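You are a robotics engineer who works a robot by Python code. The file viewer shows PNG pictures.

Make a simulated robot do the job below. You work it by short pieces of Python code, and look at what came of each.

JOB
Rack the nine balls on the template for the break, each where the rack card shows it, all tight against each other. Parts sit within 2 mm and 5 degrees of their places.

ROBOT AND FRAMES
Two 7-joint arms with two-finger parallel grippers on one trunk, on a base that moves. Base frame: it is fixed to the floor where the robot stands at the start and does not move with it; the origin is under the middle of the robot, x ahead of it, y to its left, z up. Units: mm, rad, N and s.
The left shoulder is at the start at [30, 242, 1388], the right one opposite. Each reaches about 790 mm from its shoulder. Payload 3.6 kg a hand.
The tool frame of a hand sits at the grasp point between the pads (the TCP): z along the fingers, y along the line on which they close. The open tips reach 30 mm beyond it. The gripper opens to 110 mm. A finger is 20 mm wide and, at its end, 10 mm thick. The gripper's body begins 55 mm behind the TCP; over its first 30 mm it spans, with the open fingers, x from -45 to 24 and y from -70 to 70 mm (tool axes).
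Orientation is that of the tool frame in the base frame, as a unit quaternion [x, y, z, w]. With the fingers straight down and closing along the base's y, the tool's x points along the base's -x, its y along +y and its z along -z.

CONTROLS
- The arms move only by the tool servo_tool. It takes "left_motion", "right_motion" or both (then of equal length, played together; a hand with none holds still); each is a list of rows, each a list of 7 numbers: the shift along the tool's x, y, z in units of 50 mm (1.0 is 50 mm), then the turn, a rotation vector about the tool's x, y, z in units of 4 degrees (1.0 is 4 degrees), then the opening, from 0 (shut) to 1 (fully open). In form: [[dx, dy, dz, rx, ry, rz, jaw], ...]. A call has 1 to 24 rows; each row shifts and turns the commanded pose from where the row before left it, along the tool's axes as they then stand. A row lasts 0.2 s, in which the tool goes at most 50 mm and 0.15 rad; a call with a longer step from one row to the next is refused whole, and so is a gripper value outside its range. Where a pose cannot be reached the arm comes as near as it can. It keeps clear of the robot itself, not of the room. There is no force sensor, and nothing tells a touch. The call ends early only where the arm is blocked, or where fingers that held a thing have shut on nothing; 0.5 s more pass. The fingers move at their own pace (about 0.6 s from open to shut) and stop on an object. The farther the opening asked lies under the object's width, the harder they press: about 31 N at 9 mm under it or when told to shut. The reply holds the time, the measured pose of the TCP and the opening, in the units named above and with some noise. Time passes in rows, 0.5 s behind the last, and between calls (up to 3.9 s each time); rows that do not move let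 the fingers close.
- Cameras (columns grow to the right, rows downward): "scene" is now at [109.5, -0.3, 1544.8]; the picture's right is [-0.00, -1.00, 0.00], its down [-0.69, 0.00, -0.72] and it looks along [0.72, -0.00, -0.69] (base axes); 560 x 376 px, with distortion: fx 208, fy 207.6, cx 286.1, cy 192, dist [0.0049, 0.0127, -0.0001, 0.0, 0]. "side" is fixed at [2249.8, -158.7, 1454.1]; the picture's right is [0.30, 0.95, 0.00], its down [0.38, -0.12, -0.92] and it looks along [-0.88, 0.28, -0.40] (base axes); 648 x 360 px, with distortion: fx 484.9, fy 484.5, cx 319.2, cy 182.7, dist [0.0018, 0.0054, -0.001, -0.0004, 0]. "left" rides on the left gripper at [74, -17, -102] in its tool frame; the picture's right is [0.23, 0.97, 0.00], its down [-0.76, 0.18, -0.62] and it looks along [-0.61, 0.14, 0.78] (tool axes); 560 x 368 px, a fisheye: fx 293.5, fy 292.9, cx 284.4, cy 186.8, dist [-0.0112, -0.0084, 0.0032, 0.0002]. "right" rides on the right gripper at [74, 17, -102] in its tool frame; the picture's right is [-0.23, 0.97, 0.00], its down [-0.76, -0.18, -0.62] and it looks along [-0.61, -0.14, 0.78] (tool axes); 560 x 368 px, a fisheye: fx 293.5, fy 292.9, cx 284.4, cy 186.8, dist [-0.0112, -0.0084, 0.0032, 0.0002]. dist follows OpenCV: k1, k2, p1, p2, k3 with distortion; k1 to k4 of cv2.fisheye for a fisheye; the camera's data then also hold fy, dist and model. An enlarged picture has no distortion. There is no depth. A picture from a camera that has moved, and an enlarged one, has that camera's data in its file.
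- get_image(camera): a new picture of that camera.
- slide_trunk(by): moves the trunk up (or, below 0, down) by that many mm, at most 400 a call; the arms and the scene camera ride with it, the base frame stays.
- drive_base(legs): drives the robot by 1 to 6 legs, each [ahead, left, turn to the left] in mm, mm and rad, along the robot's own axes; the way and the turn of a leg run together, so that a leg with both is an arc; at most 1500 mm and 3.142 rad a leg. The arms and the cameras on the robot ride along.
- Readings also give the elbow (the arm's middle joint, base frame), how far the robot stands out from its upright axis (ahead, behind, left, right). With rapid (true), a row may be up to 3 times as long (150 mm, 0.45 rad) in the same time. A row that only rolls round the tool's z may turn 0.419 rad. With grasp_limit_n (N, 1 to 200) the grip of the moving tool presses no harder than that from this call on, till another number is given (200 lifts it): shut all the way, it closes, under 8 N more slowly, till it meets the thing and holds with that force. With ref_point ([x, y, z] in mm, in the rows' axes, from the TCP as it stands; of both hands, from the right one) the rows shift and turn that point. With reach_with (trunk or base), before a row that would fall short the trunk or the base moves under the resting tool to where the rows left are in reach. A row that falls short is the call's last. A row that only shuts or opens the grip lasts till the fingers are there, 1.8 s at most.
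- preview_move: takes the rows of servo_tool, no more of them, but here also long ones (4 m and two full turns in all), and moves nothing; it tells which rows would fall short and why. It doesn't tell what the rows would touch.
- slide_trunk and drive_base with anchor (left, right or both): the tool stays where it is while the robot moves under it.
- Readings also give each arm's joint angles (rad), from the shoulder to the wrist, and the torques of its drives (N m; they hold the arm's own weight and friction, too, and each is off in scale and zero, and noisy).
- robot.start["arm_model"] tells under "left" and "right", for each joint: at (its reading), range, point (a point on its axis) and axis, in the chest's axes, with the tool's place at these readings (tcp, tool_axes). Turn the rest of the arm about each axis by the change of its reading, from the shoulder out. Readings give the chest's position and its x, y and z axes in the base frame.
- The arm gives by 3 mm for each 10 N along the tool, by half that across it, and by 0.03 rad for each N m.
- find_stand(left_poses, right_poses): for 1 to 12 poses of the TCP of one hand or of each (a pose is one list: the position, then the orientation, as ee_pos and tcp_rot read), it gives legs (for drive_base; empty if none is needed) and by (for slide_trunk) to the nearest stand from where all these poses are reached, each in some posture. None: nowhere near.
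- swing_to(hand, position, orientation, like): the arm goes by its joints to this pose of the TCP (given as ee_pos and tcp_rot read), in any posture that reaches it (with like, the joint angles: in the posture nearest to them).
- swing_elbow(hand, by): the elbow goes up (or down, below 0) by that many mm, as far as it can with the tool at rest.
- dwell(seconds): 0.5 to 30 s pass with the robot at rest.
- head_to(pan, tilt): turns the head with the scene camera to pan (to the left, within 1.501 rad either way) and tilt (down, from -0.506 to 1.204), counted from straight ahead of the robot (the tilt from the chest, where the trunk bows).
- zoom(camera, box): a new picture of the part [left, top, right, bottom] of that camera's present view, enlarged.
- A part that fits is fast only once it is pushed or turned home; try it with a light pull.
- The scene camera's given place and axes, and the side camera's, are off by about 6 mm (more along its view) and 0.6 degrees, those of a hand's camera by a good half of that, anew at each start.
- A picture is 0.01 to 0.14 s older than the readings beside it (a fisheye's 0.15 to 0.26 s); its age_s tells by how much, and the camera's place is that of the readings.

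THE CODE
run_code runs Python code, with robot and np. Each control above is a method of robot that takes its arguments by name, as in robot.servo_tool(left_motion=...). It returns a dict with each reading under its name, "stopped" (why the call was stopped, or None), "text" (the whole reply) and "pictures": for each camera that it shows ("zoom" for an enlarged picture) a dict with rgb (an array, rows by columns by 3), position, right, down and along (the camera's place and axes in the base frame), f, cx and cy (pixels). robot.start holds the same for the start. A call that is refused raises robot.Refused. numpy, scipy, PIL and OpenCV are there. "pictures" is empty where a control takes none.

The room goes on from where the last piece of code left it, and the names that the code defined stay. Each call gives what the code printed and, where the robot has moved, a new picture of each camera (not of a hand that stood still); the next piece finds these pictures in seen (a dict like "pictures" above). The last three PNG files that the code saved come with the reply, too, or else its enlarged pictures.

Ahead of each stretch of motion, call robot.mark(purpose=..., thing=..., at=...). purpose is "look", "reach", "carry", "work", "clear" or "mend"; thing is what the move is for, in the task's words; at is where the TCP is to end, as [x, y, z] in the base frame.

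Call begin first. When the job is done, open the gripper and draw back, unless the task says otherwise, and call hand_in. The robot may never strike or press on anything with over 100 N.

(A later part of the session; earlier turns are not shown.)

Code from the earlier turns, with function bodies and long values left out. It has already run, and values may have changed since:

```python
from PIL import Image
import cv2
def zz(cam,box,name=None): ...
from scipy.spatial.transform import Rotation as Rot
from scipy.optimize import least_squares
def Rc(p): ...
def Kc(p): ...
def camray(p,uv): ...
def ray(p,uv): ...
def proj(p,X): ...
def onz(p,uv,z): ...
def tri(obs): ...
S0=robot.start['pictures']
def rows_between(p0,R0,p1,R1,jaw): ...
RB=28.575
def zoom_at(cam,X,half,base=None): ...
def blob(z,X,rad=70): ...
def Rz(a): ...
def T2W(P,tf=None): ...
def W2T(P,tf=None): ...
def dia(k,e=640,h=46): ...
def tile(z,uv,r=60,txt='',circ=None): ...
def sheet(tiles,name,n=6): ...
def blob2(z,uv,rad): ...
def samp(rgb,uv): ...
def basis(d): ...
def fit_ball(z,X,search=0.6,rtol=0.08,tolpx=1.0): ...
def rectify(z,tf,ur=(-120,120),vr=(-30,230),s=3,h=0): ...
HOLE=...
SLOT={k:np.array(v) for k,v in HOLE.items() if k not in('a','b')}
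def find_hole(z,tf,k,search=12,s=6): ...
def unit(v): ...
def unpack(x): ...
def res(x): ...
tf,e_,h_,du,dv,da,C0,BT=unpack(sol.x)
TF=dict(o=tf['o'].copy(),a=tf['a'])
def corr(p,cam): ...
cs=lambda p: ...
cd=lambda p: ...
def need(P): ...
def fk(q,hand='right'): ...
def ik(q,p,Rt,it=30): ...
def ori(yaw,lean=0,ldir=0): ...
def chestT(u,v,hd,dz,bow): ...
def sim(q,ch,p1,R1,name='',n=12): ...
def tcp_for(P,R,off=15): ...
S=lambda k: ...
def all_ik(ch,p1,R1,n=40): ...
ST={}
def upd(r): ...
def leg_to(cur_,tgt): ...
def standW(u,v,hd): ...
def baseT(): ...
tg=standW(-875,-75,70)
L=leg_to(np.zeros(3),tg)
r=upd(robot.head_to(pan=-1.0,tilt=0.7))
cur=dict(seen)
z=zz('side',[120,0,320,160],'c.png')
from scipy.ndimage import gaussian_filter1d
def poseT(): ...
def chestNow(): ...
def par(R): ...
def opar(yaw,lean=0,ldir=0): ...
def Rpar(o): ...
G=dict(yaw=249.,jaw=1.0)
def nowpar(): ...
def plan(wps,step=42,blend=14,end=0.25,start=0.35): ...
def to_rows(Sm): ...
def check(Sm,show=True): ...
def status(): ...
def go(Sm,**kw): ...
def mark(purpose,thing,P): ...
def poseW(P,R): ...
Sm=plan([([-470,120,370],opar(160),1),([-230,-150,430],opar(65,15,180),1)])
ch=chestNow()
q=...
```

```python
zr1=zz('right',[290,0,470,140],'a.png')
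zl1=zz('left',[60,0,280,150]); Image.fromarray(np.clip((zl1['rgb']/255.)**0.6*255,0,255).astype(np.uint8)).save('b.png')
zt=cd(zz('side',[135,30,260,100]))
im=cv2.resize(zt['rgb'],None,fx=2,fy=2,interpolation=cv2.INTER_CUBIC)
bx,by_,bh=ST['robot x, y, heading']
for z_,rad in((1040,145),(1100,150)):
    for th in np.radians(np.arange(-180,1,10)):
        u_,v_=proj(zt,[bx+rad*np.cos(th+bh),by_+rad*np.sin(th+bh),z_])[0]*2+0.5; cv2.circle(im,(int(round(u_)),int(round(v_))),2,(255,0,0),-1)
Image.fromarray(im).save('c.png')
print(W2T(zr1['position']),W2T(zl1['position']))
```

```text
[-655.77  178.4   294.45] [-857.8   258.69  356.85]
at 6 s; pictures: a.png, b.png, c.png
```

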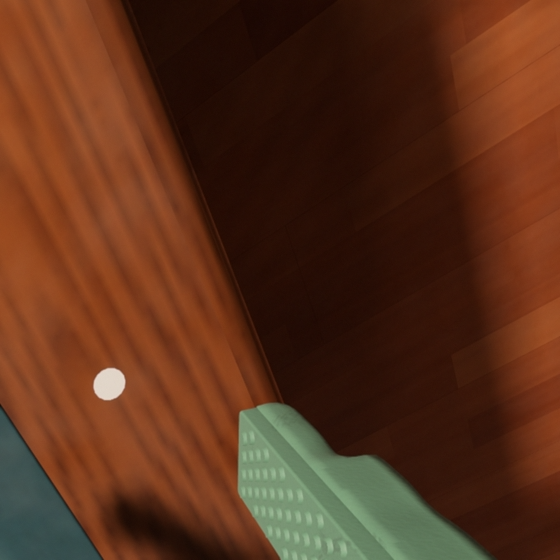

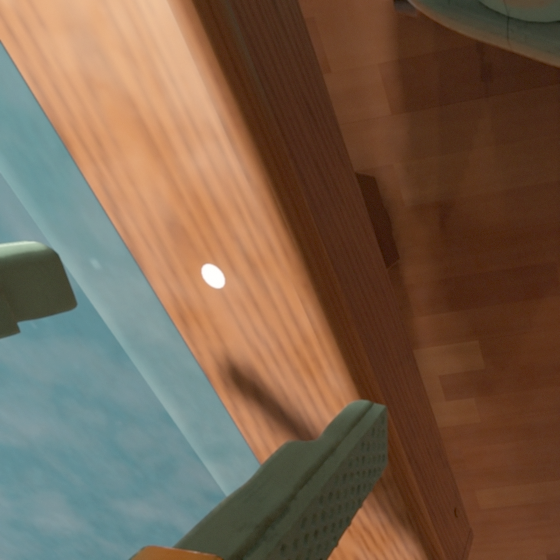

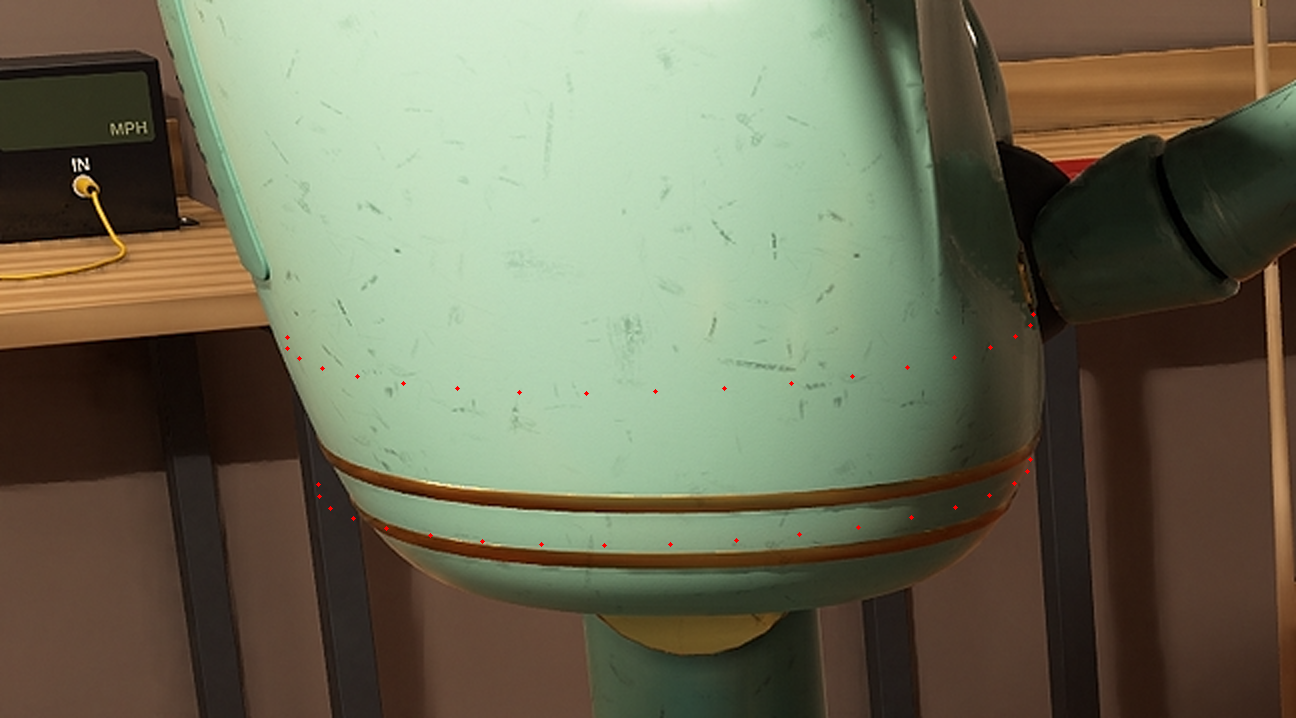

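```python
z0=TF['o'][2]
print('edge',W2T(onz(zr1,[(128,0),(282,400)],z0+28)),'diamond',W2T(onz(zr1,[(109,384)],z0+42)))
print('edge L top',W2T(onz(zl1,[(172,0),(357,395)],z0+42)),'diamond',W2T(onz(zl1,[(213,276)],z0+42)))
print('leg',W2T(onz(zl1,[(357,175),(375,178),(398,258),(388,266)],0)))
print('base rim',W2T(onz(zl1,[(410,5),(470,35),(559,66)],120)))
for hd,u0 in((69.1,-873.4),):
  for dz,xs in((-200,45),(-230,52),(-250,58),(-270,65),(-300,75)):
    sh=np.array([u0,-79,630+dz])+Rz(np.radians(hd))@[xs,-242,0]
    print(dz,[(ln,round(np.linalg.norm(np.array([64,29,RB])-ori(10,ln,190)[:,2]*207-sh))) for ln in(40,45,50,55,60)])
```

```text
edge [[-706.41  179.31   28.  ]
 [-706.05  325.6    28.  ]] diamond [[-649.03  273.37   42.  ]]
edge L top [[-690.88  172.     42.  ]
 [-697.7   354.86   42.  ]] diamond [[-642.92  274.56   42.  ]]
leg [[-466.99  199.03 -758.85]
 [-498.87  207.96 -758.85]
 [-494.84  337.98 -758.85]
 [-468.99  348.76 -758.85]]
base rim [[-663.29   35.97 -638.85]
 [-740.33   76.14 -638.85]
 [-864.9   125.71 -638.85]]
-200 [(40, 628), (45, 620), (50, 615), (55, 612), (60, 610)]
-230 [(40, 613), (45, 605), (50, 599), (55, 595), (60, 593)]
-250 [(40, 603), (45, 595), (50, 588), (55, 584), (60, 581)]
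-270 [(40, 594), (45, 585), (50, 578), (55, 572), (60, 569)]
-300 [(40, 581), (45, 571), (50, 563), (55, 557), (60, 553)]
at 6 s; pictures: none, as the robot has not moved
```

```python
mark('reach','ball 2',BT[2]+[0,0,15])
Sm=plan([([-470,120,370],opar(160),1),([-215,-150,430],opar(65,15,180),1)])
if go(Sm):
    r=upd(robot.slide_trunk(by=-275)); print(r['text']); status(); print(baseT())
```

```text
tcp [-215.83 -148.57  432.05] yaw/lean [ 65.12 -15.22  -0.05] w 110.2 q [ 1.69  2.19 -1.65  2.   -2.39  1.74 -0.64] elb [-440. -381.  615.] chest [-872.  -68.  629.] stop None
t: 15.3
left_ee_pos: [29.6, 397.1, 739.9]
left_tcp_rot: [-0.667, 0.745, -0.001, -0.002]
left_gripper_width: 109.7
left_joint angles: [0.588, 0.384, -0.789, 2.037, 1.648, -2.608, 2.037]
left_joint torques: [5.43, -0.83, 3.86, 5.18, 0.06, 0.12, -0.01]
left_elbow: [-202.1, 250.2, 841.2]
right_ee_pos: [764.0, 89.5, 917.4]
right_tcp_rot: [0.761, 0.635, 0.119, 0.057]
right_gripper_width: 110.2
right_joint angles: [0.99, 2.423, -1.466, 2.073, -1.707, 0.862, -0.412]
right_joint torques: [-2.67, 9.85, 4.81, -3.21, -0.26, -0.23, -0.05]
right_elbow: [568.0, -108.0, 1266.3]
trunk travel left (down, up): [-227.0, 536.0]
robot x, y, heading: [109.8, -10.2, 1.461]
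stands out: [451.0, 307.0, 411.0, 712.0]
chest position: [117.5, 71.1, 1113.4]
chest axes: [[0.107, 0.9696, -0.2203], [-0.994, 0.1097, 0.0003], [0.0244, 0.2189, 0.9754]]
head pan, tilt: [-1.002, 0.7]
tcp [-215.49 -148.87  158.55] yaw/lean [ 64.96 -15.17   0.13] w 110.2 q [ 0.99  2.42 -1.47  2.07 -1.71  0.86 -0.41] elb [-455. -290.  507.] chest [-845.   -2.  355.] stop None
[-873.55  -79.     68.98]
at 15 s; pictures: scene, right, left, side
```

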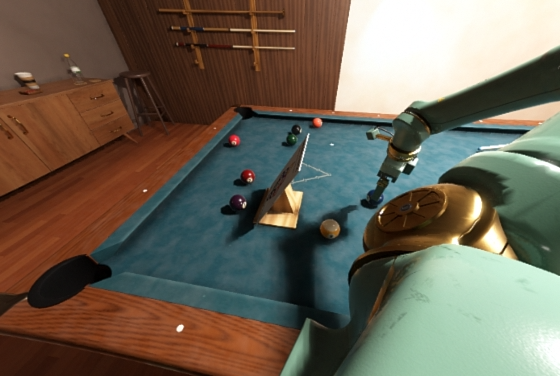

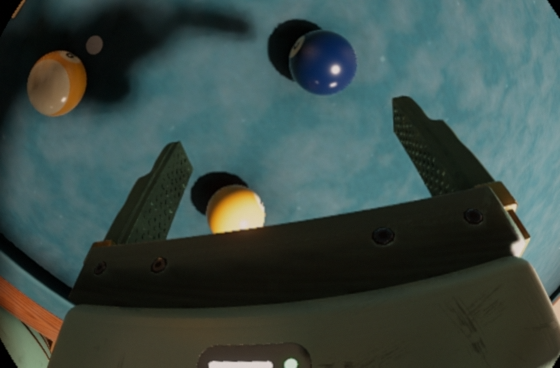

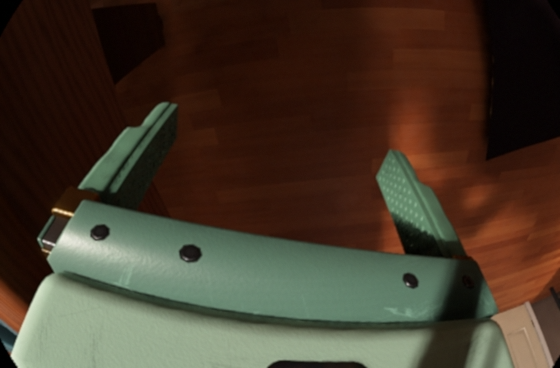

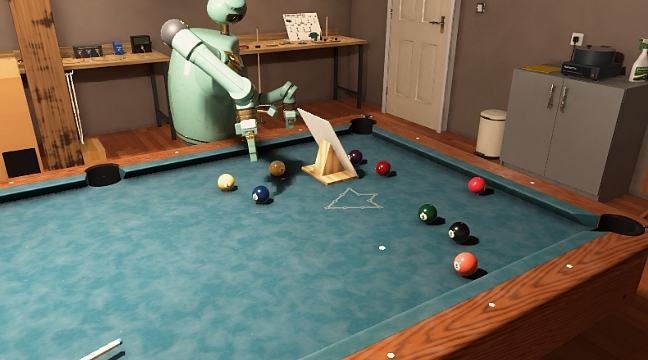

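```python
for i in range(4):
    r=robot.get_image(camera='right'); p=r['pictures']['right']; print(p['position'],p['along']*1000,p['right']*1000)
print(r['text'])
r=robot.zoom(camera='right',box=[150,120,210,180]); print(r['text']); zfa=r['pictures']['zoom']; Image.fromarray(zfa['rgb']).save('a.png')
zfb=zz('right',[370,85,430,145],'b.png')
cur['right']=p; tiles=[]
for k in(2,9,1):
    z=zoom_at('right',T2W(BT[k]),55); f=fit_ball(z,T2W(BT[k]),0.45)
    tiles.append(tile(z,f['uv'],f['a']*z['f']*1.5,f"{k} {f['frac']:.2f}",f['px'])); print(k,W2T(f['X']),BT[k],f['frac'],z['f'],z['cx'],z['cy'])
sheet(tiles,'c.png',3)
```

```text
[ 767.4  151.1 1026.3] [ -36.1 -517.2 -855.1] [ 891.2 -403.8  206.7]
[ 767.4  151.1 1026.3] [ -36.1 -517.2 -855.1] [ 891.2 -403.8  206.7]
[ 767.4  151.1 1026.3] [ -36.1 -517.2 -855.1] [ 891.2 -403.8  206.7]
[ 767.4  151.1 1026.3] [ -36.1 -517.2 -855.1] [ 891.2 -403.8  206.7]
taken
7.12 times; it has an f, cx and cy of its own
2 [-144.24 -158.67   28.36] [-150.74 -159.45   28.57] 0.9222222222222223 809.8 161.0 665.2
9 [-317.98   -5.91   30.66] [-324.96   -7.91   28.57] 1.0 281.9 604.3 604.3
1 [-296.45 -215.91   28.91] [-302.24 -217.59   28.57] 0.6166666666666667 891.1 460.3 168.8
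at 15 s; pictures: a.png, b.png, c.png
```

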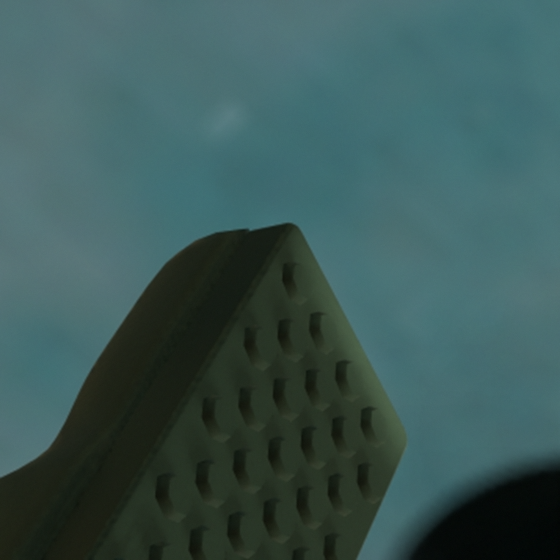

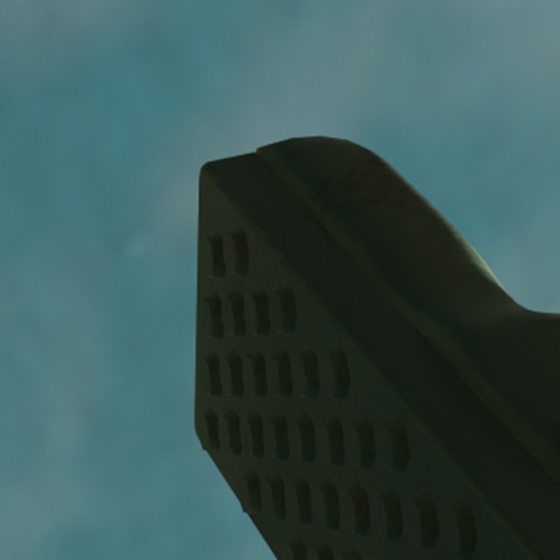

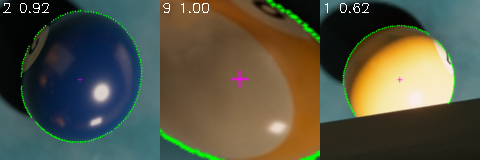

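```python
def mount(p,pos,quat):
    R=Rot.from_quat(quat).as_matrix(); return R.T@(p['position']-np.array(pos)), R.T@Rc(p)
m1=mount(S0['right'],robot.start['right_ee_pos'],robot.start['right_tcp_rot']); m2=mount(cur['right'],ST['right_ee_pos'],ST['right_tcp_rot']); m3=mount(S0['left'],robot.start['left_ee_pos'],robot.start['left_tcp_rot'])
print(m1[0],m2[0],m3[0]); print(m1[1]*100,m2[1]*100,m3[1]*100)
Mr=np.diag([1,-1,1.])
MR=Rot.from_matrix([m1[1],m2[1],Mr@m3[1]@np.diag([-1,1,1.])]).mean().as_matrix(); MP=np.array([74.,17.2,-101.7])
def toolray(z,uv,base): return ray(z,uv)@Rc(base)@MR.T
FR=np.vstack([toolray(zfa,[(292,221),(408,440)],cur['right']),toolray(zfb,[(200,163),(195,431)],cur['right'])])
FP=np.array([[10,-55,30],[-10,-55,30],[10,55,30],[-10,55,30.]])
for d,P in zip(FR,FP): print(MP+d*(30-MP[2])/d[2],P)
```

```text
[  74.8    17.6  -100.95] [  72.79   17.64 -100.28] [  73.7   -17.5  -101.41]
[[-22.53 -76.11 -60.83]
 [ 97.43 -17.66 -14.  ]
 [ -0.09 -62.42  78.13]] [[-22.63 -76.26 -60.6 ]
 [ 97.41 -17.69 -14.12]
 [  0.05 -62.22  78.29]] [[ 22.73 -76.31 -60.5 ]
 [ 97.38  17.68  14.28]
 [ -0.2  -62.16  78.33]]
[ 15.26 -53.96  30.  ] [ 10. -55.  30.]
[ -4.26 -53.91  30.  ] [-10. -55.  30.]
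[14.7 57.9 30. ] [10. 55. 30.]
[-4.64 57.86 30.  ] [-10.  55.  30.]
at 15 s; pictures: none, as the robot has not moved
```

```python
VIEWS=[]   # each: stand, nominal tool pose in the world, observations in nominal tool axes
def new_view(stand,p):
    Rw=Rc(p)@MR.T; v=dict(stand=stand,Rw=Rw,pw=p['position']-Rw@MP,obs=[],held=None,read=(np.array(ST['right_ee_pos']),list(ST['right_tcp_rot']))); VIEWS.append(v); return v
v=new_view(1,cur['right'])
for k in(2,9,1):
    z=zoom_at('right',T2W(BT[k]),55); f=fit_ball(z,T2W(BT[k]),0.45); v['obs'].append(('ball',k,BT[k].copy(),f['d']@v['Rw'],RB/np.sin(f['a'])))
print(v['pw'],v['read'])
TF0=dict(o=TF['o'].copy(),a=TF['a'])
TF['o']=T2W([2.4,-2.4,0])
OFF=17
o=opar(20,30,190); R=Rpar(o); Pg=tcp_for(BT[2],R,OFF)
Sm=plan([(Pg-R[:,2]*55,o,0.85),(Pg,o,0.78)])
if check(Sm):
    mark('reach','ball 2',Pg); go(Sm)
```

```text
[764.62  88.38 915.97] (array([764. ,  89.5, 917.4]), [0.761, 0.635, 0.119, 0.057])
rows 9
every row is in reach
tcp [-159.44 -160.9    43.05] yaw/lean [ 19.71 -29.47  -5.23] w 84.3 q [ 1.48  2.23 -1.99  1.86 -2.35  0.61  0.79] elb [-430. -315.  391.] chest [-848.    0.  354.] stop None
at 18 s; pictures: scene, right, side, 184_zoom.png, 185_zoom.png, 186_zoom.png
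```

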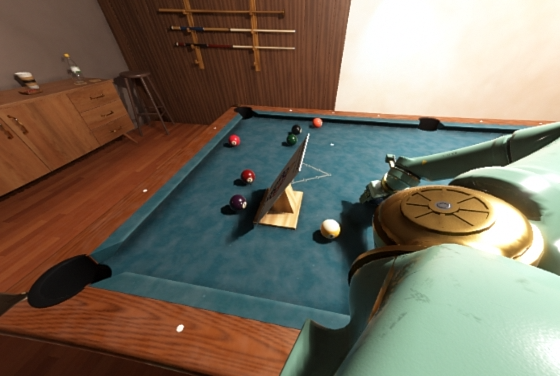

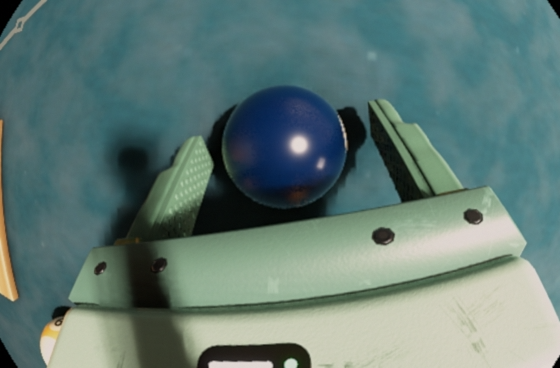

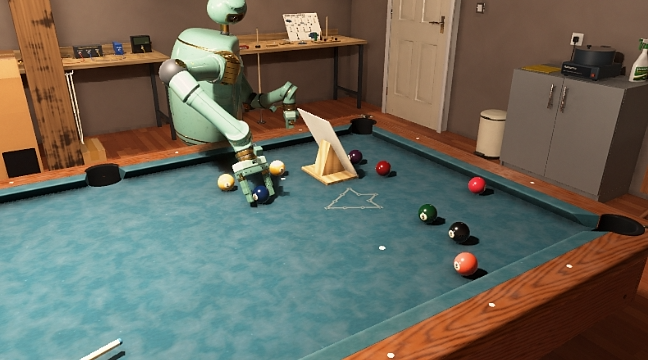

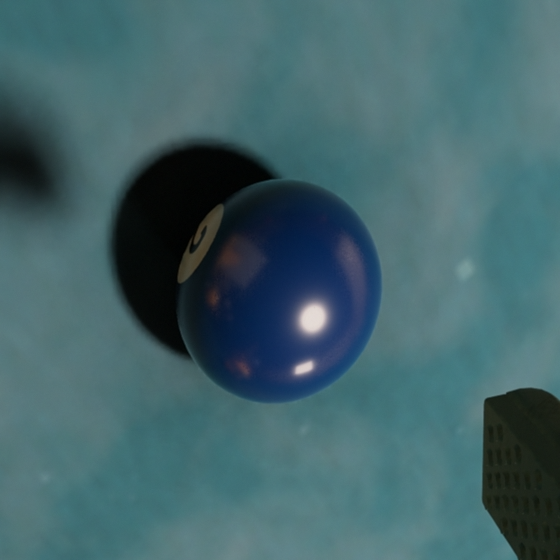

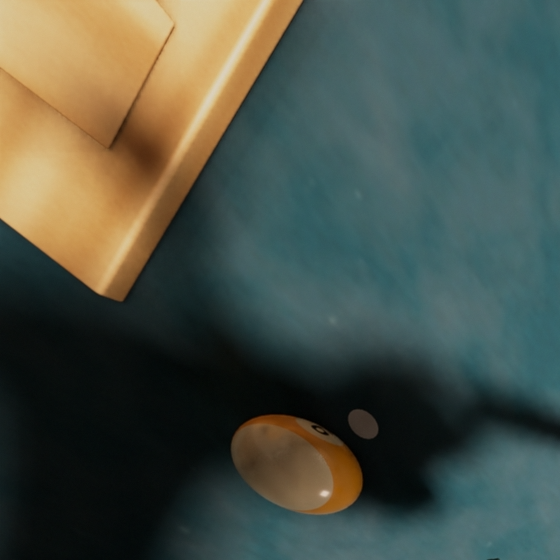

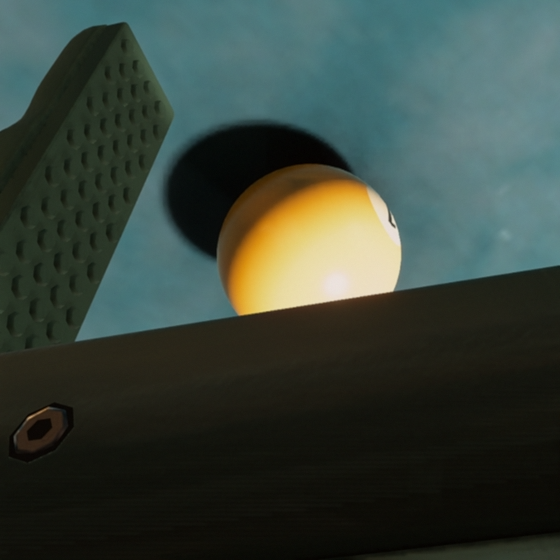

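```python
CAL=dict(dp=np.array([-4.,-1.5,1]),dr=np.zeros(3)); STF={1:dict(o=TF['o'].copy(),a=TF['a'])}; STP={1:TF0}
def cc(p):
    Rw=Rc(p)@MR.T; q=dict(p); q['position']=p['position']+Rw@CAL['dp']; M=Rw@Rot.from_rotvec(CAL['dr']).as_matrix()@MR
    q['right'],q['down'],q['along']=M.T; return q
def calib(show=True):
    sts=sorted({v['stand'] for v in VIEWS}); keys=sorted({(o[1],tuple(o[2])) for v in VIEWS for o in v['obs'] if o[0]=='ball'})
    n0=9; n1=n0+4*len(sts); n2=n1+2*len(keys)
    def res(x):
        dp,dr=x[:3],x[3:6]; Rm=Rot.from_rotvec(dr).as_matrix(); r=list(dp/3)+list(dr/0.005)+[x[6]/0.5,(x[7]-0.5)/0.5,x[8]/0.4]
        P=FP+np.sign(FP)*x[6:9]; r+=list(((unit(P-MP-dp)-FR@Rm.T)/0.002).ravel())
        for i,v in enumerate(VIEWS):
            j=n0+4*sts.index(v['stand']); tf=dict(o=x[j:j+3],a=x[j+3]); e=x[n2+6*i:n2+6*i+6]; r+=list(e[:3]/0.7)+list(e[3:]/0.002)
            Rw=v['Rw']@Rot.from_rotvec(e[3:]).as_matrix(); cp=v['pw']+e[:3]+Rw@(MP+dp); Ra=Rz(tf['a'])
            for o in v['obs']:
                P=np.array(o[2],float)
                if o[0]=='ball': k=n1+2*keys.index((o[1],tuple(o[2]))); P=P+[x[k],x[k+1],0]
                X=(Ra@P+tf['o']-cp)@Rw; L=np.linalg.norm(X); r+=list((X/L-Rm@o[3])/0.001)
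                if o[0]=='ball': r.append((L/o[4]-1)/0.004)
            if v['held'] is not None: r.append((MP+dp+Rm@v['held'])[1]/0.3)
        r+=list(x[n1:n2]/1.0)
        for s_i,s in enumerate(sts): j=n0+4*s_i; r+=list((x[j:j+3]-STP[s]['o'])/[8,8,4])+[(x[j+3]-STP[s]['a'])/0.01]
        return np.array(r)
    x0=np.r_[CAL['dp'],CAL['dr'],0,0.5,0,np.concatenate([np.r_[STF[s]['o'],STF[s]['a']] for s in sts]),np.zeros(2*len(keys)+6*len(VIEWS))]
    s_=least_squares(res,x0,x_scale='jac'); x=s_.x; CAL['dp'],CAL['dr']=x[:3],x[3:6]
    for s_i,s in enumerate(sts): j=n0+4*s_i; STF[s]=dict(o=x[j:j+3].copy(),a=x[j+3])
    TF.update(STF[VIEWS[-1]['stand']]); sd=np.sqrt(np.diag(np.linalg.inv(s_.jac.T@s_.jac)))
    if show: print('cal rms %.2f'%np.sqrt(np.mean(s_.fun**2)),'dp',CAL['dp'],'dr',np.degrees(CAL['dr']),'pad',x[6:9],'TF',TF['o'],'%.2f'%np.degrees(TF['a']),'sd',sd[:3],sd[n1-4:n1-1],'last view',x[-6:-3])
    return {k[0]:np.array(k[1])+[x[n1+2*i],x[n1+2*i+1],0] for i,k in enumerate(keys)}
def zsq(p,X,half):
    u,v=proj(cc(p),X)[0]; H,W=p['rgb'].shape[:2]
    if not(3<u<W-3 and 3<v<H-3): return None
    return zz('right',[int(max(0,u-half)),int(max(0,v-half)),int(min(W,u+half)),int(min(H,v+half))])
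def see_ball(p,X,search=0.25):
    L=np.linalg.norm(X-p['position']); z=zsq(p,X,RB/L*293*(1.1+search))
    if z is None: return None
    zc=cc(z); f=fit_ball(zc,X,search); Rw=Rc(z)@MR.T
    f['raw']=Rot.from_rotvec(CAL['dr']).inv().apply(f['d']@Rw); f['L']=RB/np.sin(f['a'])
    f['tile']=tile(zc,f['uv'],max(np.abs(f['px']-f['uv']).max()*1.25,20),'%.2f'%f['frac'],f['px']); return f
def in_tool(f): return MP+CAL['dp']+Rot.from_rotvec(CAL['dr']).apply(f['raw'])*f['L']
p=seen['right']; v=new_view(1,p); f=see_ball(p,T2W(BT[2])); v['obs'].append(('ball',2,BT[2].copy(),f['raw'],f['L']))
print(calib()); print('ball in tool',in_tool(f),f['frac']); print(v['pw'],v['read'])
for i in range(3): print(in_tool(see_ball(p,T2W(BT[2]))))
sheet([f['tile']],'a.png',1)
```

```text
cal rms 0.43 dp [-4.86 -2.13 -0.05] dr [ 0.01 -0.1  -0.2 ] pad [-0.23  0.94 -0.01] TF [937.22 286.89 759.59] 14.70 sd [0.77 0.63 1.04] [1.28 1.32 1.23] last view [ 0.28 -0.49 -0.47]
{1: array([-302.19, -217.6 ,   28.57]), 2: array([-150.7 , -159.63,   28.57]), 9: array([-325.02,   -7.75,   28.57])}
ball in tool [ 1.49 -0.35 15.02] 0.5722222222222222
[824.01  90.51 801.21] (array([824.2,  90.4, 801.9]), [0.923, 0.286, 0.256, -0.034])
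[ 1.42 -0.35 14.97]
[ 1.46 -0.33 14.96]
[ 1.48 -0.33 14.95]
at 18 s; pictures: a.png
```

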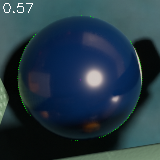

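```python
def grip(d=(0,0,0)):
    rows=[]
    if np.linalg.norm(d)>0: rows.append([float(x)/50 for x in d]+[0,0,0,G['jaw']])
    rows.append([0,0,0,0,0,0,0])
    r=upd(robot.servo_tool(right_motion=rows,grasp_limit_n=16)); G['jaw']=0.; print('width',ST['right_gripper_width'],r['stopped'])
    return 50<ST['right_gripper_width']<60
PARK=np.r_[SLOT[2]+43*np.array([0.866,-0.5]),RB]
if grip():
    o=opar(8,48,188); R=Rpar(o); Pp=PARK-R@[1.5,0,15]; p0,o0=nowpar()
    Sm=plan([(p0+[0,0,45],o0,0),(Pp+[-25,-20,48],o,0),(Pp+[0,0,18],o,0)],step=36,blend=12)
    if check(Sm):
        mark('carry','ball 2',Pp); go(Sm)
```

```text
width 56.4 None
rows 11
every row is in reach
tcp [55.89 26.7  54.51] yaw/lean [  7.77 -47.56  -6.34] w 56.4 q [ 1.47  1.42 -1.89  0.93 -2.28  0.5   1.12] elb [-309. -116.  320.] chest [-847.   -0.  354.] stop None
at 22 s; pictures: scene, right, side
```

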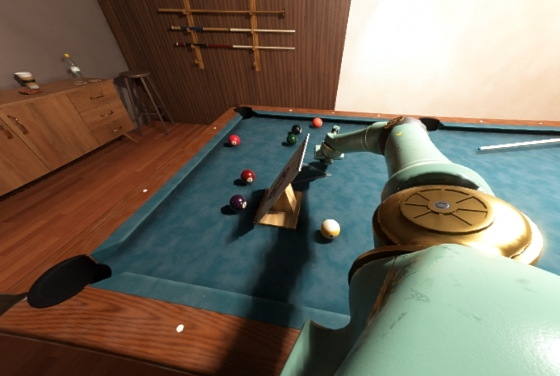

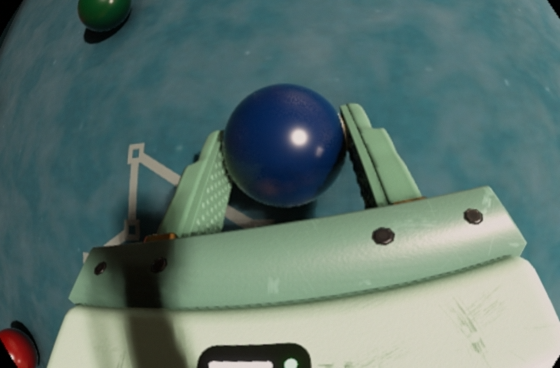

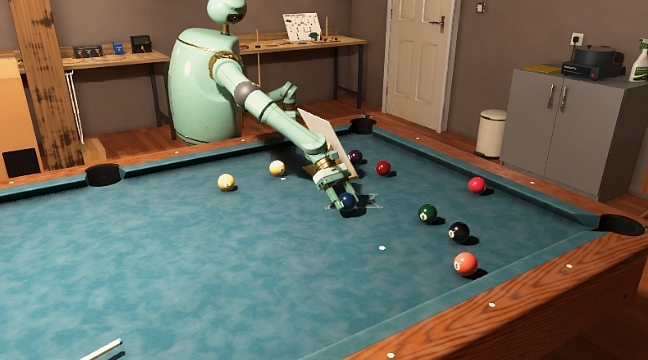

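```python
HS=0.997
def side_ball(P,search=0.2):
    X=T2W(P,TF0); u,v=proj(cd(S0['side']),X)[0]; z=cd(zz('side',[int(u-45),int(v-25),int(u+45),int(v+25)])); f=fit_ball(z,X,search,0.025)
    f['o']=W2T(z['position'],TF0); f['dT']=f['d']@Rz(TF0['a']); f['tile']=tile(z,f['uv'],f['a']*z['f']*1.4,'side %.2f'%f['frac'],f['px'])
    f['P']=f['o']+f['dT']*(RB-f['o'][2])/f['dT'][2]; return f
def calib(show=True):
    sts=sorted({v['stand'] for v in VIEWS}); keys=sorted({(o[1],tuple(o[2])) for v in VIEWS for o in v['obs'] if o[0]=='ball'})
    n0=10; n1=n0+4*len(sts); n2=n1+2*len(keys); out={}
    def res(x):
        dp,dr=x[:3],x[3:6]; Rm=Rot.from_rotvec(dr).as_matrix(); r=[dp/3,dr/0.005,[x[6]/0.5,(x[7]-0.5)/0.5,x[8]/0.4,(x[9]-0.997)/0.0015]]
        P=FP+np.sign(FP)*x[6:9]; r.append(((unit(P-MP-dp)-FR@Rm.T)/0.002).ravel())
        E=x[n2:].reshape(-1,6); RE=Rot.from_rotvec(E[:,3:]).as_matrix(); r.append((E/[.7,.7,.7,.002,.002,.002]).ravel())
        for i,v in enumerate(VIEWS):
            j=n0+4*sts.index(v['stand']); c_,s_=np.cos(x[j+3]),np.sin(x[j+3]); Ra=np.array([[c_,-s_,0],[s_,c_,0],[0,0,1]])
            Rt=Ra.T@v['Rw']@RE[i]; pt=Ra.T@(v['pw']+E[i,:3]-x[j:j+3]); cp=pt+Rt@(MP+dp); RR=Rt@Rm; out[i]=(pt,Rt,cp,RR)
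            for o in v['obs']:
                P=o[2]
                if o[0]=='ball': k=n1+2*keys.index((o[1],tuple(o[2]))); P=P+[x[k],x[k+1],0]
                X=P-cp; L=np.sqrt(X@X); r.append((X/L-RR@o[3])/0.001)
                if o[0]=='ball': r.append([(L/o[4]-1)/(0.004*max(1,L/200))])
            if v['held'] is not None:
                r.append([(MP+dp+Rm@v['held'])[1]/0.3])
                if v.get('side') is not None: X=cp+RR@v['held']-v['side'][0]; r.append((X-v['side'][1]*(X@v['side'][1]))/0.45)
        r.append(x[n1:n2]/1.0)
        for s_i,s in enumerate(sts): j=n0+4*s_i; r+=[(x[j:j+3]-STP[s]['o'])/[10,10,4],[(x[j+3]-STP[s]['a'])/0.01]]
        return np.concatenate(r)
    x0=np.r_[CAL['dp'],CAL['dr'],0,0.5,0,0.997,np.concatenate([np.r_[STF[s]['o'],STF[s]['a']] for s in sts]),np.zeros(2*len(keys)+6*len(VIEWS))]
    s_=least_squares(res,x0,x_scale='jac',loss='soft_l1',f_scale=2,max_nfev=12); x=s_.x; res(x); CAL['dp'],CAL['dr']=x[:3],x[3:6]
    for s_i,s in enumerate(sts): j=n0+4*s_i; STF[s]=dict(o=x[j:j+3].copy(),a=x[j+3])
    for i,v in enumerate(VIEWS): v['pose']=out[i]
    TF.update(STF[VIEWS[-1]['stand']])
    if show: print('cal rms %.2f max %.1f'%(np.sqrt(np.mean(s_.fun**2)),np.abs(s_.fun).max()),'dp',CAL['dp'],'dr',np.degrees(CAL['dr']),'hs %.4f'%x[9],'TF',TF['o'],'%.2f'%np.degrees(TF['a']),'view',x[-6:-3])
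    return {k[0]:np.array(k[1])+[x[n1+2*i],x[n1+2*i+1],0] for i,k in enumerate(keys)}
def visible(p,X,m=4):
    c_=(X-p['position'])@Rc(p)
    if c_[2]<0.35*np.linalg.norm(c_): return False
    u,v=proj(cc(p),X)[0]
    return m<u<560-m and m<v<368-m and (v<250-(u-90)*0.155-m or u<70 or u>535)
def look(stand,held=False,balls=(),extra=(),search=6):
    p=robot.get_image(camera='right')['pictures']['right']; v=new_view(stand,p); tiles=[]; F={}; Ri=Rot.from_rotvec(CAL['dr']).inv(); hs=[]
    for k in HOLE:
        P=np.r_[np.array(HOLE[k])*HS,0.2]; X=T2W(P)
        if not visible(p,X) or np.linalg.norm(X-p['position'])>330: continue
        z=cc(zsq(p,X,36)); Xh,q=find_hole(z,TF,k,search)
        if q>0.86:
            v['obs'].append(('hole',k,P,Ri.apply(unit(Xh-z['position'])@v['Rw']))); hs.append(k); tiles.append(tile(z,proj(z,Xh)[0],150,f'hole {k} {q:.2f}'))
    for k in list(balls)+list(extra):
        X=T2W(BT[k])
        if not visible(p,X): continue
        f=see_ball(p,X); F[k]=f; tiles.append(f['tile'])
        if f['frac']>0.45 and k in balls: v['obs'].append(('ball',k,BT[k].copy(),f['raw'],f['L']))
    if held:
        f=see_ball(p,v['pw']+v['Rw']@[0,0,16]); v['held']=f['raw']*f['L']; F['held']=f; tiles.append(f['tile'])
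        s=side_ball(W2T(f['X'])); tiles.append(s['tile'])
        if s['frac']>0.42: v['side']=(s['o'],s['dT'])
    calib(); pt,Rt,cp,RR=v['pose']; print('holes',hs)
    for k,f in F.items():
        f['T']=cp+RR@f['raw']*f['L']; d=RR@f['raw']; f['P']=cp+d*(RB-cp[2])/d[2]; f['tool']=in_tool(f); print(k,'table',f['T'],'on cloth',f['P'][:2],'tool',f['tool'],'%.2f'%f['frac'])
    if held: X=F['held']['T']-s['o']; print('side miss',X-s['dT']*(X@s['dT']),'%.2f'%s['frac'])
    if tiles: sheet(tiles,'a.png',min(6,len(tiles)))
    return F
F=look(1,True,balls=[6])
```

```text
cal rms 0.41 max 1.5 dp [-4.63 -2.09 -0.15] dr [ 0.02 -0.17 -0.23] hs 0.9970 TF [937.97 286.09 760.28] 14.52 view [-0.04  0.07 -0.41]
holes ['a']
6 table [238.77 205.77  28.17] on cloth [238.18 205.21] tool [ 119.59 -153.14  168.77] 0.85
held table [68.24 28.34 43.31] on cloth [72.78 30.68] tool [ 1.73 -0.16 15.48] 0.85
side miss [-0.21 -0.41 -0.14] 0.73
at 22 s; pictures: a.png
```

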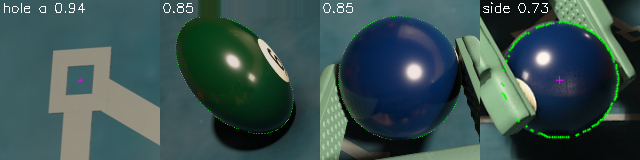

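```python
def rel_rows(ds,jaws):
    R=poseT()[1]; return [[float(x) for x in R.T@np.array(d,float)/50]+[0,0,0,float(j)] for d,j in zip(ds,jaws)]
def rel(ds,jaws=None):
    jaws=jaws or [G['jaw']]*len(ds); r=upd(robot.servo_tool(right_motion=rel_rows(ds,jaws))); G['jaw']=jaws[-1]
    if r['stopped']: print(r['text'])
    status(); return not r['stopped']
def lower(d):
    d=np.array(d,float); return rel([d*[0.7,0.7,0.35],d*[0.3,0.3,0.35],d*[0,0,0.19],d*[0,0,0.08],d*[0,0,0.03]])
lower(PARK-[0,0,0.2]-F['held']['T'])
F=look(1,True,balls=[6])
```

```text
tcp [52.87 26.5  38.92] yaw/lean [  7.95 -47.54  -6.49] w 56.4 q [ 1.42  1.4  -1.9   0.91 -2.3   0.47  1.19] elb [-310. -112.  311.] chest [-848.   -2.  353.] stop None
cal rms 0.43 max 1.7 dp [-4.56 -1.88 -0.36] dr [ 0.07 -0.17 -0.2 ] hs 0.9970 TF [937.93 286.61 760.76] 14.56 view [-0.08 -0.76 -0.43]
holes ['a']
held table [66.41 26.07 29.92] on cloth [66.82 26.29] tool [ 1.86 -0.02 15.09] 0.85
side miss [0.11 0.36 0.25] 0.81
at 24 s; pictures: scene, right, side, a.png
```

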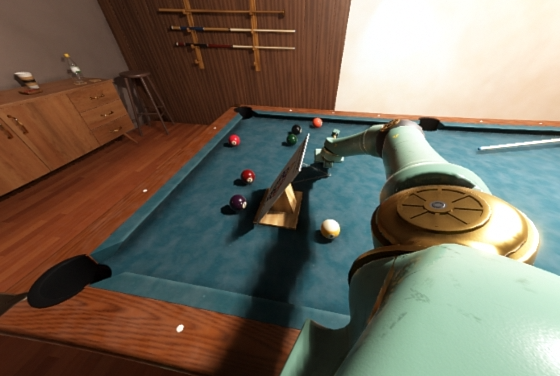

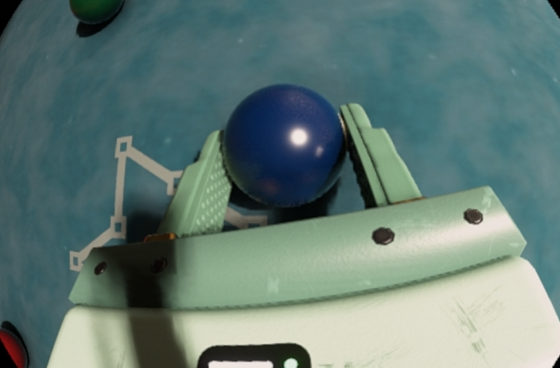

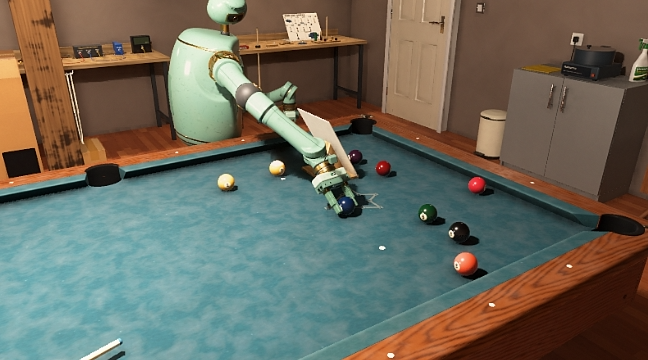

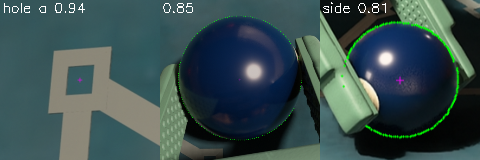

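```python
def find_hole(z,tf,k,search=12,s=6):
    u,v=HOLE[k]; w=search+7
    im=cv2.GaussianBlur(rectify(z,tf,(u-w,u+w),(v-w,v+w),s).astype(np.float32),(0,0),1)
    n=int(5.6*s); ax=np.arange(-n,n+1)/s; m=np.maximum(np.abs(ax)[:,None],np.abs(ax)[None,:])
    t=cv2.GaussianBlur((m>3.6).astype(np.float32),(0,0),0.35*s,borderType=cv2.BORDER_REPLICATE); best=(None,0)
    for g in (im[...,0],(im[...,0]+2)/(im[...,2]+2)):
        r=cv2.matchTemplate(np.ascontiguousarray(g),t,cv2.TM_CCOEFF_NORMED); iy,ix=np.unravel_index(np.argmax(r),r.shape); q=r[iy,ix]
        if not(0<iy<r.shape[0]-1 and 0<ix<r.shape[1]-1) or q<best[1]: continue
        ox=0.5*(r[iy,ix-1]-r[iy,ix+1])/(r[iy,ix-1]-2*q+r[iy,ix+1]-1e-9); oy=0.5*(r[iy-1,ix]-r[iy+1,ix])/(r[iy-1,ix]-2*q+r[iy+1,ix]-1e-9)
        best=(T2W([u-w+(ix+ox+n)/s, v+w-(iy+oy+n)/s,0],tf),float(q))
    return best
def visible(p,X,m=4):
    c_=(X-p['position'])@Rc(p)
    if c_[2]<0.35*np.linalg.norm(c_): return False
    u,v=proj(cc(p),X)[0]
    return m<u<560-m and m<v<368-m and (v<250-(u-90)*0.155-m or u<85 or u>525)
VIEWS.pop(); F=look(1,True,balls=[6])
o_,d_=VIEWS[-1]['side']; print('side on cloth',o_+d_*(RB-o_[2])/d_[2])
print([ (W2T(v['pw']),W2T(v['read'][0])) for v in VIEWS[-2:]], ST['right_joint torques'])
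z=zz('side',[325,185,375,220],'b.png')
```

```text
cal rms 0.43 max 1.6 dp [-4.68 -2.06 -0.42] dr [ 0.01 -0.11 -0.22] hs 0.9970 TF [937.99 286.53 760.77] 14.58 view [-0.06 -0.63 -0.51]
holes [6, 8, 'a']
held table [66.43 26.3  29.8 ] on cloth [66.8  26.49] tool [ 1.83 -0.04 15.11] 0.87
side miss [0.24 0.51 0.2 ] 0.80
side on cloth [64.5  27.   28.58]
[(array([55.61, 25.96, 52.3 ]), array([55.17, 27.37, 53.33])), (array([54.3 , 25.2 , 39.06]), array([52.76, 26.03, 38.43]))] [7.95, 8.12, 4.72, -4.0, -0.35, -0.36, -0.13]
at 24 s; pictures: a.png, b.png
```

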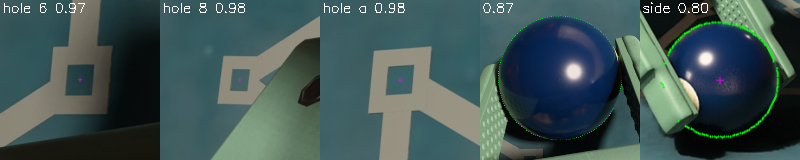

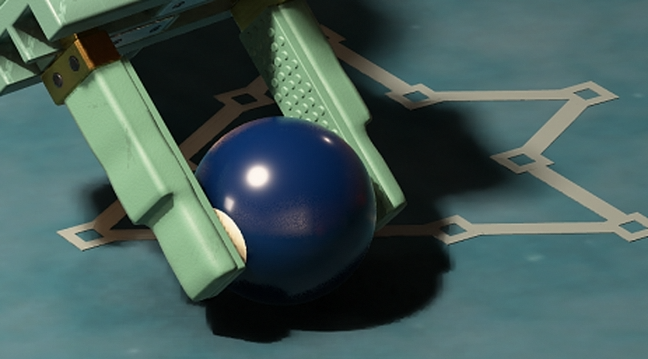

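```python
mark('clear','ball 2',poseT()[0]+[0,0,60])
rel([[0,0,0]],[0.62]); print(ST['right_joint torques'])
BT[2]=np.array([66.,26.5,RB])
F=look(1,False,extra=[2]); s=side_ball(BT[2]); print(s['P'],s['frac'],W2T(VIEWS[-1]['pw']),W2T(VIEWS[-2]['pw']))
```

```text
tcp [52.59 26.59 38.23] yaw/lean [  7.9  -47.54  -6.33] w 68.3 q [ 1.42  1.4  -1.9   0.91 -2.29  0.47  1.19] elb [-309. -111.  311.] chest [-848.   -2.  352.] stop None
[6.73, 7.18, 4.07, -4.2, -0.35, -0.23, -0.07]
cal rms 0.44 max 1.6 dp [-4.52 -1.93 -0.55] dr [ 0.06 -0.14 -0.21] hs 0.9970 TF [937.93 286.9  760.89] 14.59 view [-0.1  -0.84  0.13]
holes [6, 8, 'a']
2 table [66.26 26.48 28.  ] on cloth [66.08 26.39] tool [ 0.37 -0.25 16.62] 0.97
[66.02 25.45 28.58] 0.8777777777777778 [54.12 25.35 38.72] [54.27 24.82 38.94]
at 25 s; pictures: scene, right, side, a.png
```

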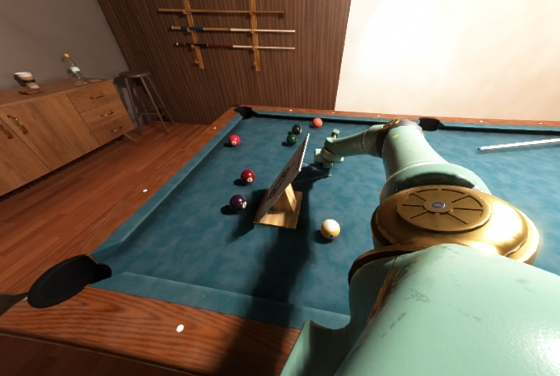

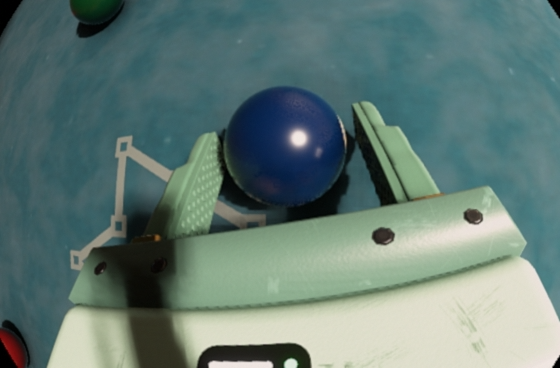

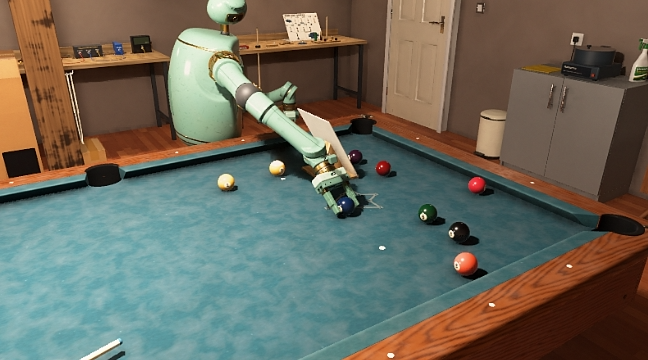

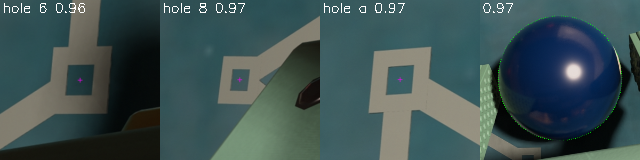

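```python
BT[2]=np.array([66.1,26.0,RB]); VIEWS[-1]['obs'].append(('ball',2,BT[2].copy(),F[2]['raw'],F[2]['L']))
OFF=16
p0,o0=nowpar(); o=opar(-10,12,160); R=Rpar(o); Pg=tcp_for(BT[1],R,OFF)
Sm=plan([(p0+[-35,-5,45],o0,0.66),(Pg-R[:,2]*65,o,0.78),(Pg,o,0.78)],blend=12)
if check(Sm):
    mark('reach','ball 1',Pg); go(Sm); F=look(1,False,balls=[1,9])
```

```text
rows 14
every row is in reach
tcp [-303.53 -217.67   44.01] yaw/lean [ -9.74 -11.56   4.14] w 85.4 q [ 1.26  2.44 -2.    2.19 -2.2   0.77  1.13] elb [-478. -334.  449.] chest [-848.   -2.  352.] stop None
cal rms 0.62 max 4.8 dp [-4.33 -1.79 -0.79] dr [ 0.14 -0.2  -0.26] hs 0.9970 TF [937.6  286.76 760.71] 14.65 view [0.25 0.71 3.33]
holes []
1 table [-302.3  -217.81   28.41] on cloth [-302.25 -217.83] tool [-1.92 -0.62 18.32] 0.99
9 table [-325.66   -8.46   28.42] on cloth [-325.58   -8.73] tool [ -58.74 -202.52   -1.08] 0.74
at 28 s; pictures: scene, right, side, a.png
```

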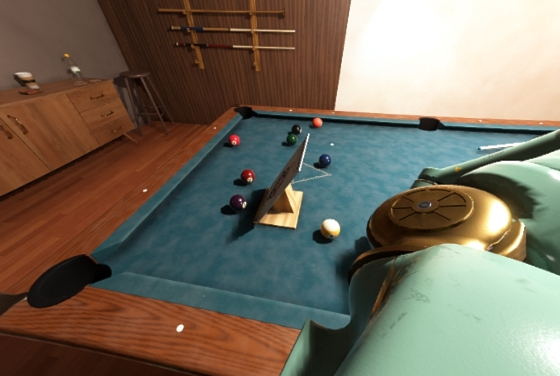

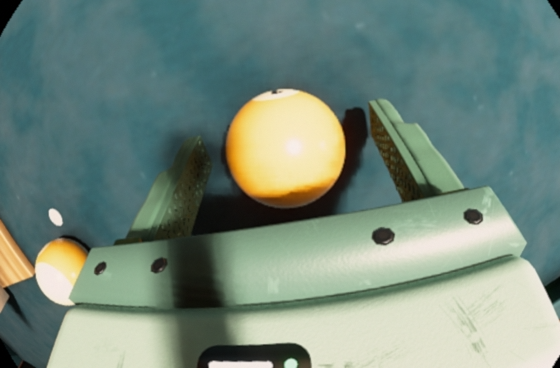

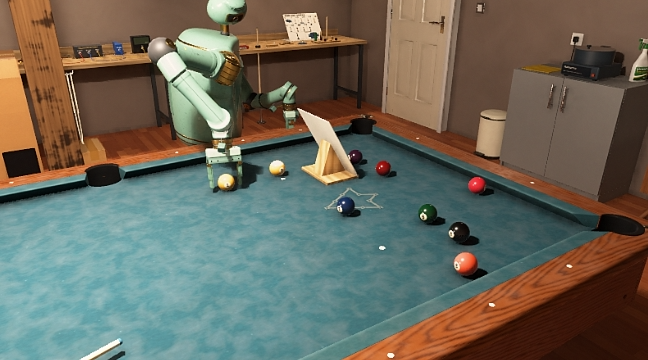

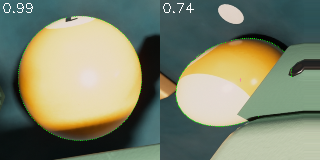

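```python
import inspect
VS=np.array([1.5,1.5,1.8,.004,.004,.004])
def calib(show=True):
    sts=sorted({v['stand'] for v in VIEWS}); keys=sorted({(o[1],tuple(o[2])) for v in VIEWS for o in v['obs'] if o[0]=='ball'})
    n0=10; n1=n0+4*len(sts); n2=n1+2*len(keys); out={}
    def res(x):
        dp,dr=x[:3],x[3:6]; Rm=Rot.from_rotvec(dr).as_matrix(); r=[dp/3,dr/0.005,[x[6]/0.5,(x[7]-0.5)/0.5,x[8]/0.4,(x[9]-0.997)/0.0015]]
        P=FP+np.sign(FP)*x[6:9]; r.append(((unit(P-MP-dp)-FR@Rm.T)/0.002).ravel())
        E=x[n2:].reshape(-1,6); RE=Rot.from_rotvec(E[:,3:]).as_matrix(); r.append((E/VS).ravel())
        for i,v in enumerate(VIEWS):
            if i and np.linalg.norm(v['pw']-VIEWS[i-1]['pw'])<60: r.append((E[i]-E[i-1])/[.7,.7,.7,.002,.002,.002])
            j=n0+4*sts.index(v['stand']); c_,s_=np.cos(x[j+3]),np.sin(x[j+3]); Ra=np.array([[c_,-s_,0],[s_,c_,0],[0,0,1]])
            Rt=Ra.T@v['Rw']@RE[i]; pt=Ra.T@(v['pw']+E[i,:3]-x[j:j+3]); cp=pt+Rt@(MP+dp); RR=Rt@Rm; out[i]=(pt,Rt,cp,RR)
            for o in v['obs']:
                P=o[2]
                if o[0]=='ball': k=n1+2*keys.index((o[1],tuple(o[2]))); P=P+[x[k],x[k+1],0]
                X=P-cp; L=np.sqrt(X@X); r.append((X/L-RR@o[3])/(0.001 if o[0]=='ball' else 0.0007))
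                if o[0]=='ball': r.append([(L/o[4]-1)/(0.004*max(1,L/200))])
            if v['held'] is not None:
                r.append([(MP+dp+Rm@v['held'])[1]/0.3])
                if v.get('side') is not None: X=cp+RR@v['held']-v['side'][0]; r.append((X-v['side'][1]*(X@v['side'][1]))/0.55)
        r.append(x[n1:n2]/0.7)
        for s_i,s in enumerate(sts): j=n0+4*s_i; r+=[(x[j:j+3]-STP[s]['o'])/[10,10,4],[(x[j+3]-STP[s]['a'])/0.01]]
        return np.concatenate(r)
    x0=np.r_[CAL['dp'],CAL['dr'],0,0.5,0,0.997,np.concatenate([np.r_[STF[s]['o'],STF[s]['a']] for s in sts]),np.zeros(2*len(keys)),np.concatenate([v.get('E',np.zeros(6)) for v in VIEWS])]
    s_=least_squares(res,x0,x_scale='jac',loss='soft_l1',f_scale=2,max_nfev=15,ftol=1e-4); x=s_.x; res(x); CAL['dp'],CAL['dr']=x[:3],x[3:6]
    for s_i,s in enumerate(sts): j=n0+4*s_i; STF[s]=dict(o=x[j:j+3].copy(),a=x[j+3])
    for i,v in enumerate(VIEWS): v['pose']=out[i]; v['E']=x[n2+6*i:n2+6*i+6]
    TF.update(STF[VIEWS[-1]['stand']])
    if show: print('cal rms %.2f max %.1f'%(np.sqrt(np.mean(s_.fun**2)),np.abs(s_.fun).max()),s_.status,'dp',CAL['dp'],'dr',np.degrees(CAL['dr']),'TF',TF['o'],'%.2f'%np.degrees(TF['a']),'view',x[-6:-3],np.degrees(x[-3:]))
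    return {k[0]:np.array(k[1])+[x[n1+2*i],x[n1+2*i+1],0] for i,k in enumerate(keys)}
off=F[1]['tool']*[1,0,1]
if grip():
    o=opar(5,28,188); R=Rpar(o); Pp=S(1)-R@off; p0,o0=nowpar()
    Sm=plan([(p0+[0,0,42],o0,0),(Pp+[0,0,48],o,0),(Pp+[0,0,11],o,0)],step=36,blend=10)
    if check(Sm):
        mark('carry','ball 1',Pp); go(Sm); F=look(1,True,balls=[2,6])
```

```text
width 56.7 None
rows 14
every row is in reach
tcp [-6.28 -0.7  53.49] yaw/lean [  4.93 -27.75  -3.91] w 56.7 q [ 1.1   1.58 -1.37  1.12 -1.94  0.87  0.6 ] elb [-315. -158.  337.] chest [-848.   -1.  353.] stop None
cal rms 0.45 max 1.8 2 dp [-4.78 -1.71 -0.26] dr [ 0.14 -0.11 -0.16] TF [937.84 286.66 759.86] 14.63 view [0.04 0.5  0.15] [ 0.22 -0.    0.02]
holes [2, 4, 6, 7, 8, 'a']
2 table [65.92 25.88 28.28] on cloth [65.81 25.79] tool [ 52.42 -18.16  58.32] 0.96
held table [ 0.5   1.21 39.32] on cloth [-0.23  2.66] tool [-1.84  0.03 16.64] 0.84
side miss [-0.21  0.43  0.88] 0.78
at 33 s; pictures: scene, right, side, a.png
```

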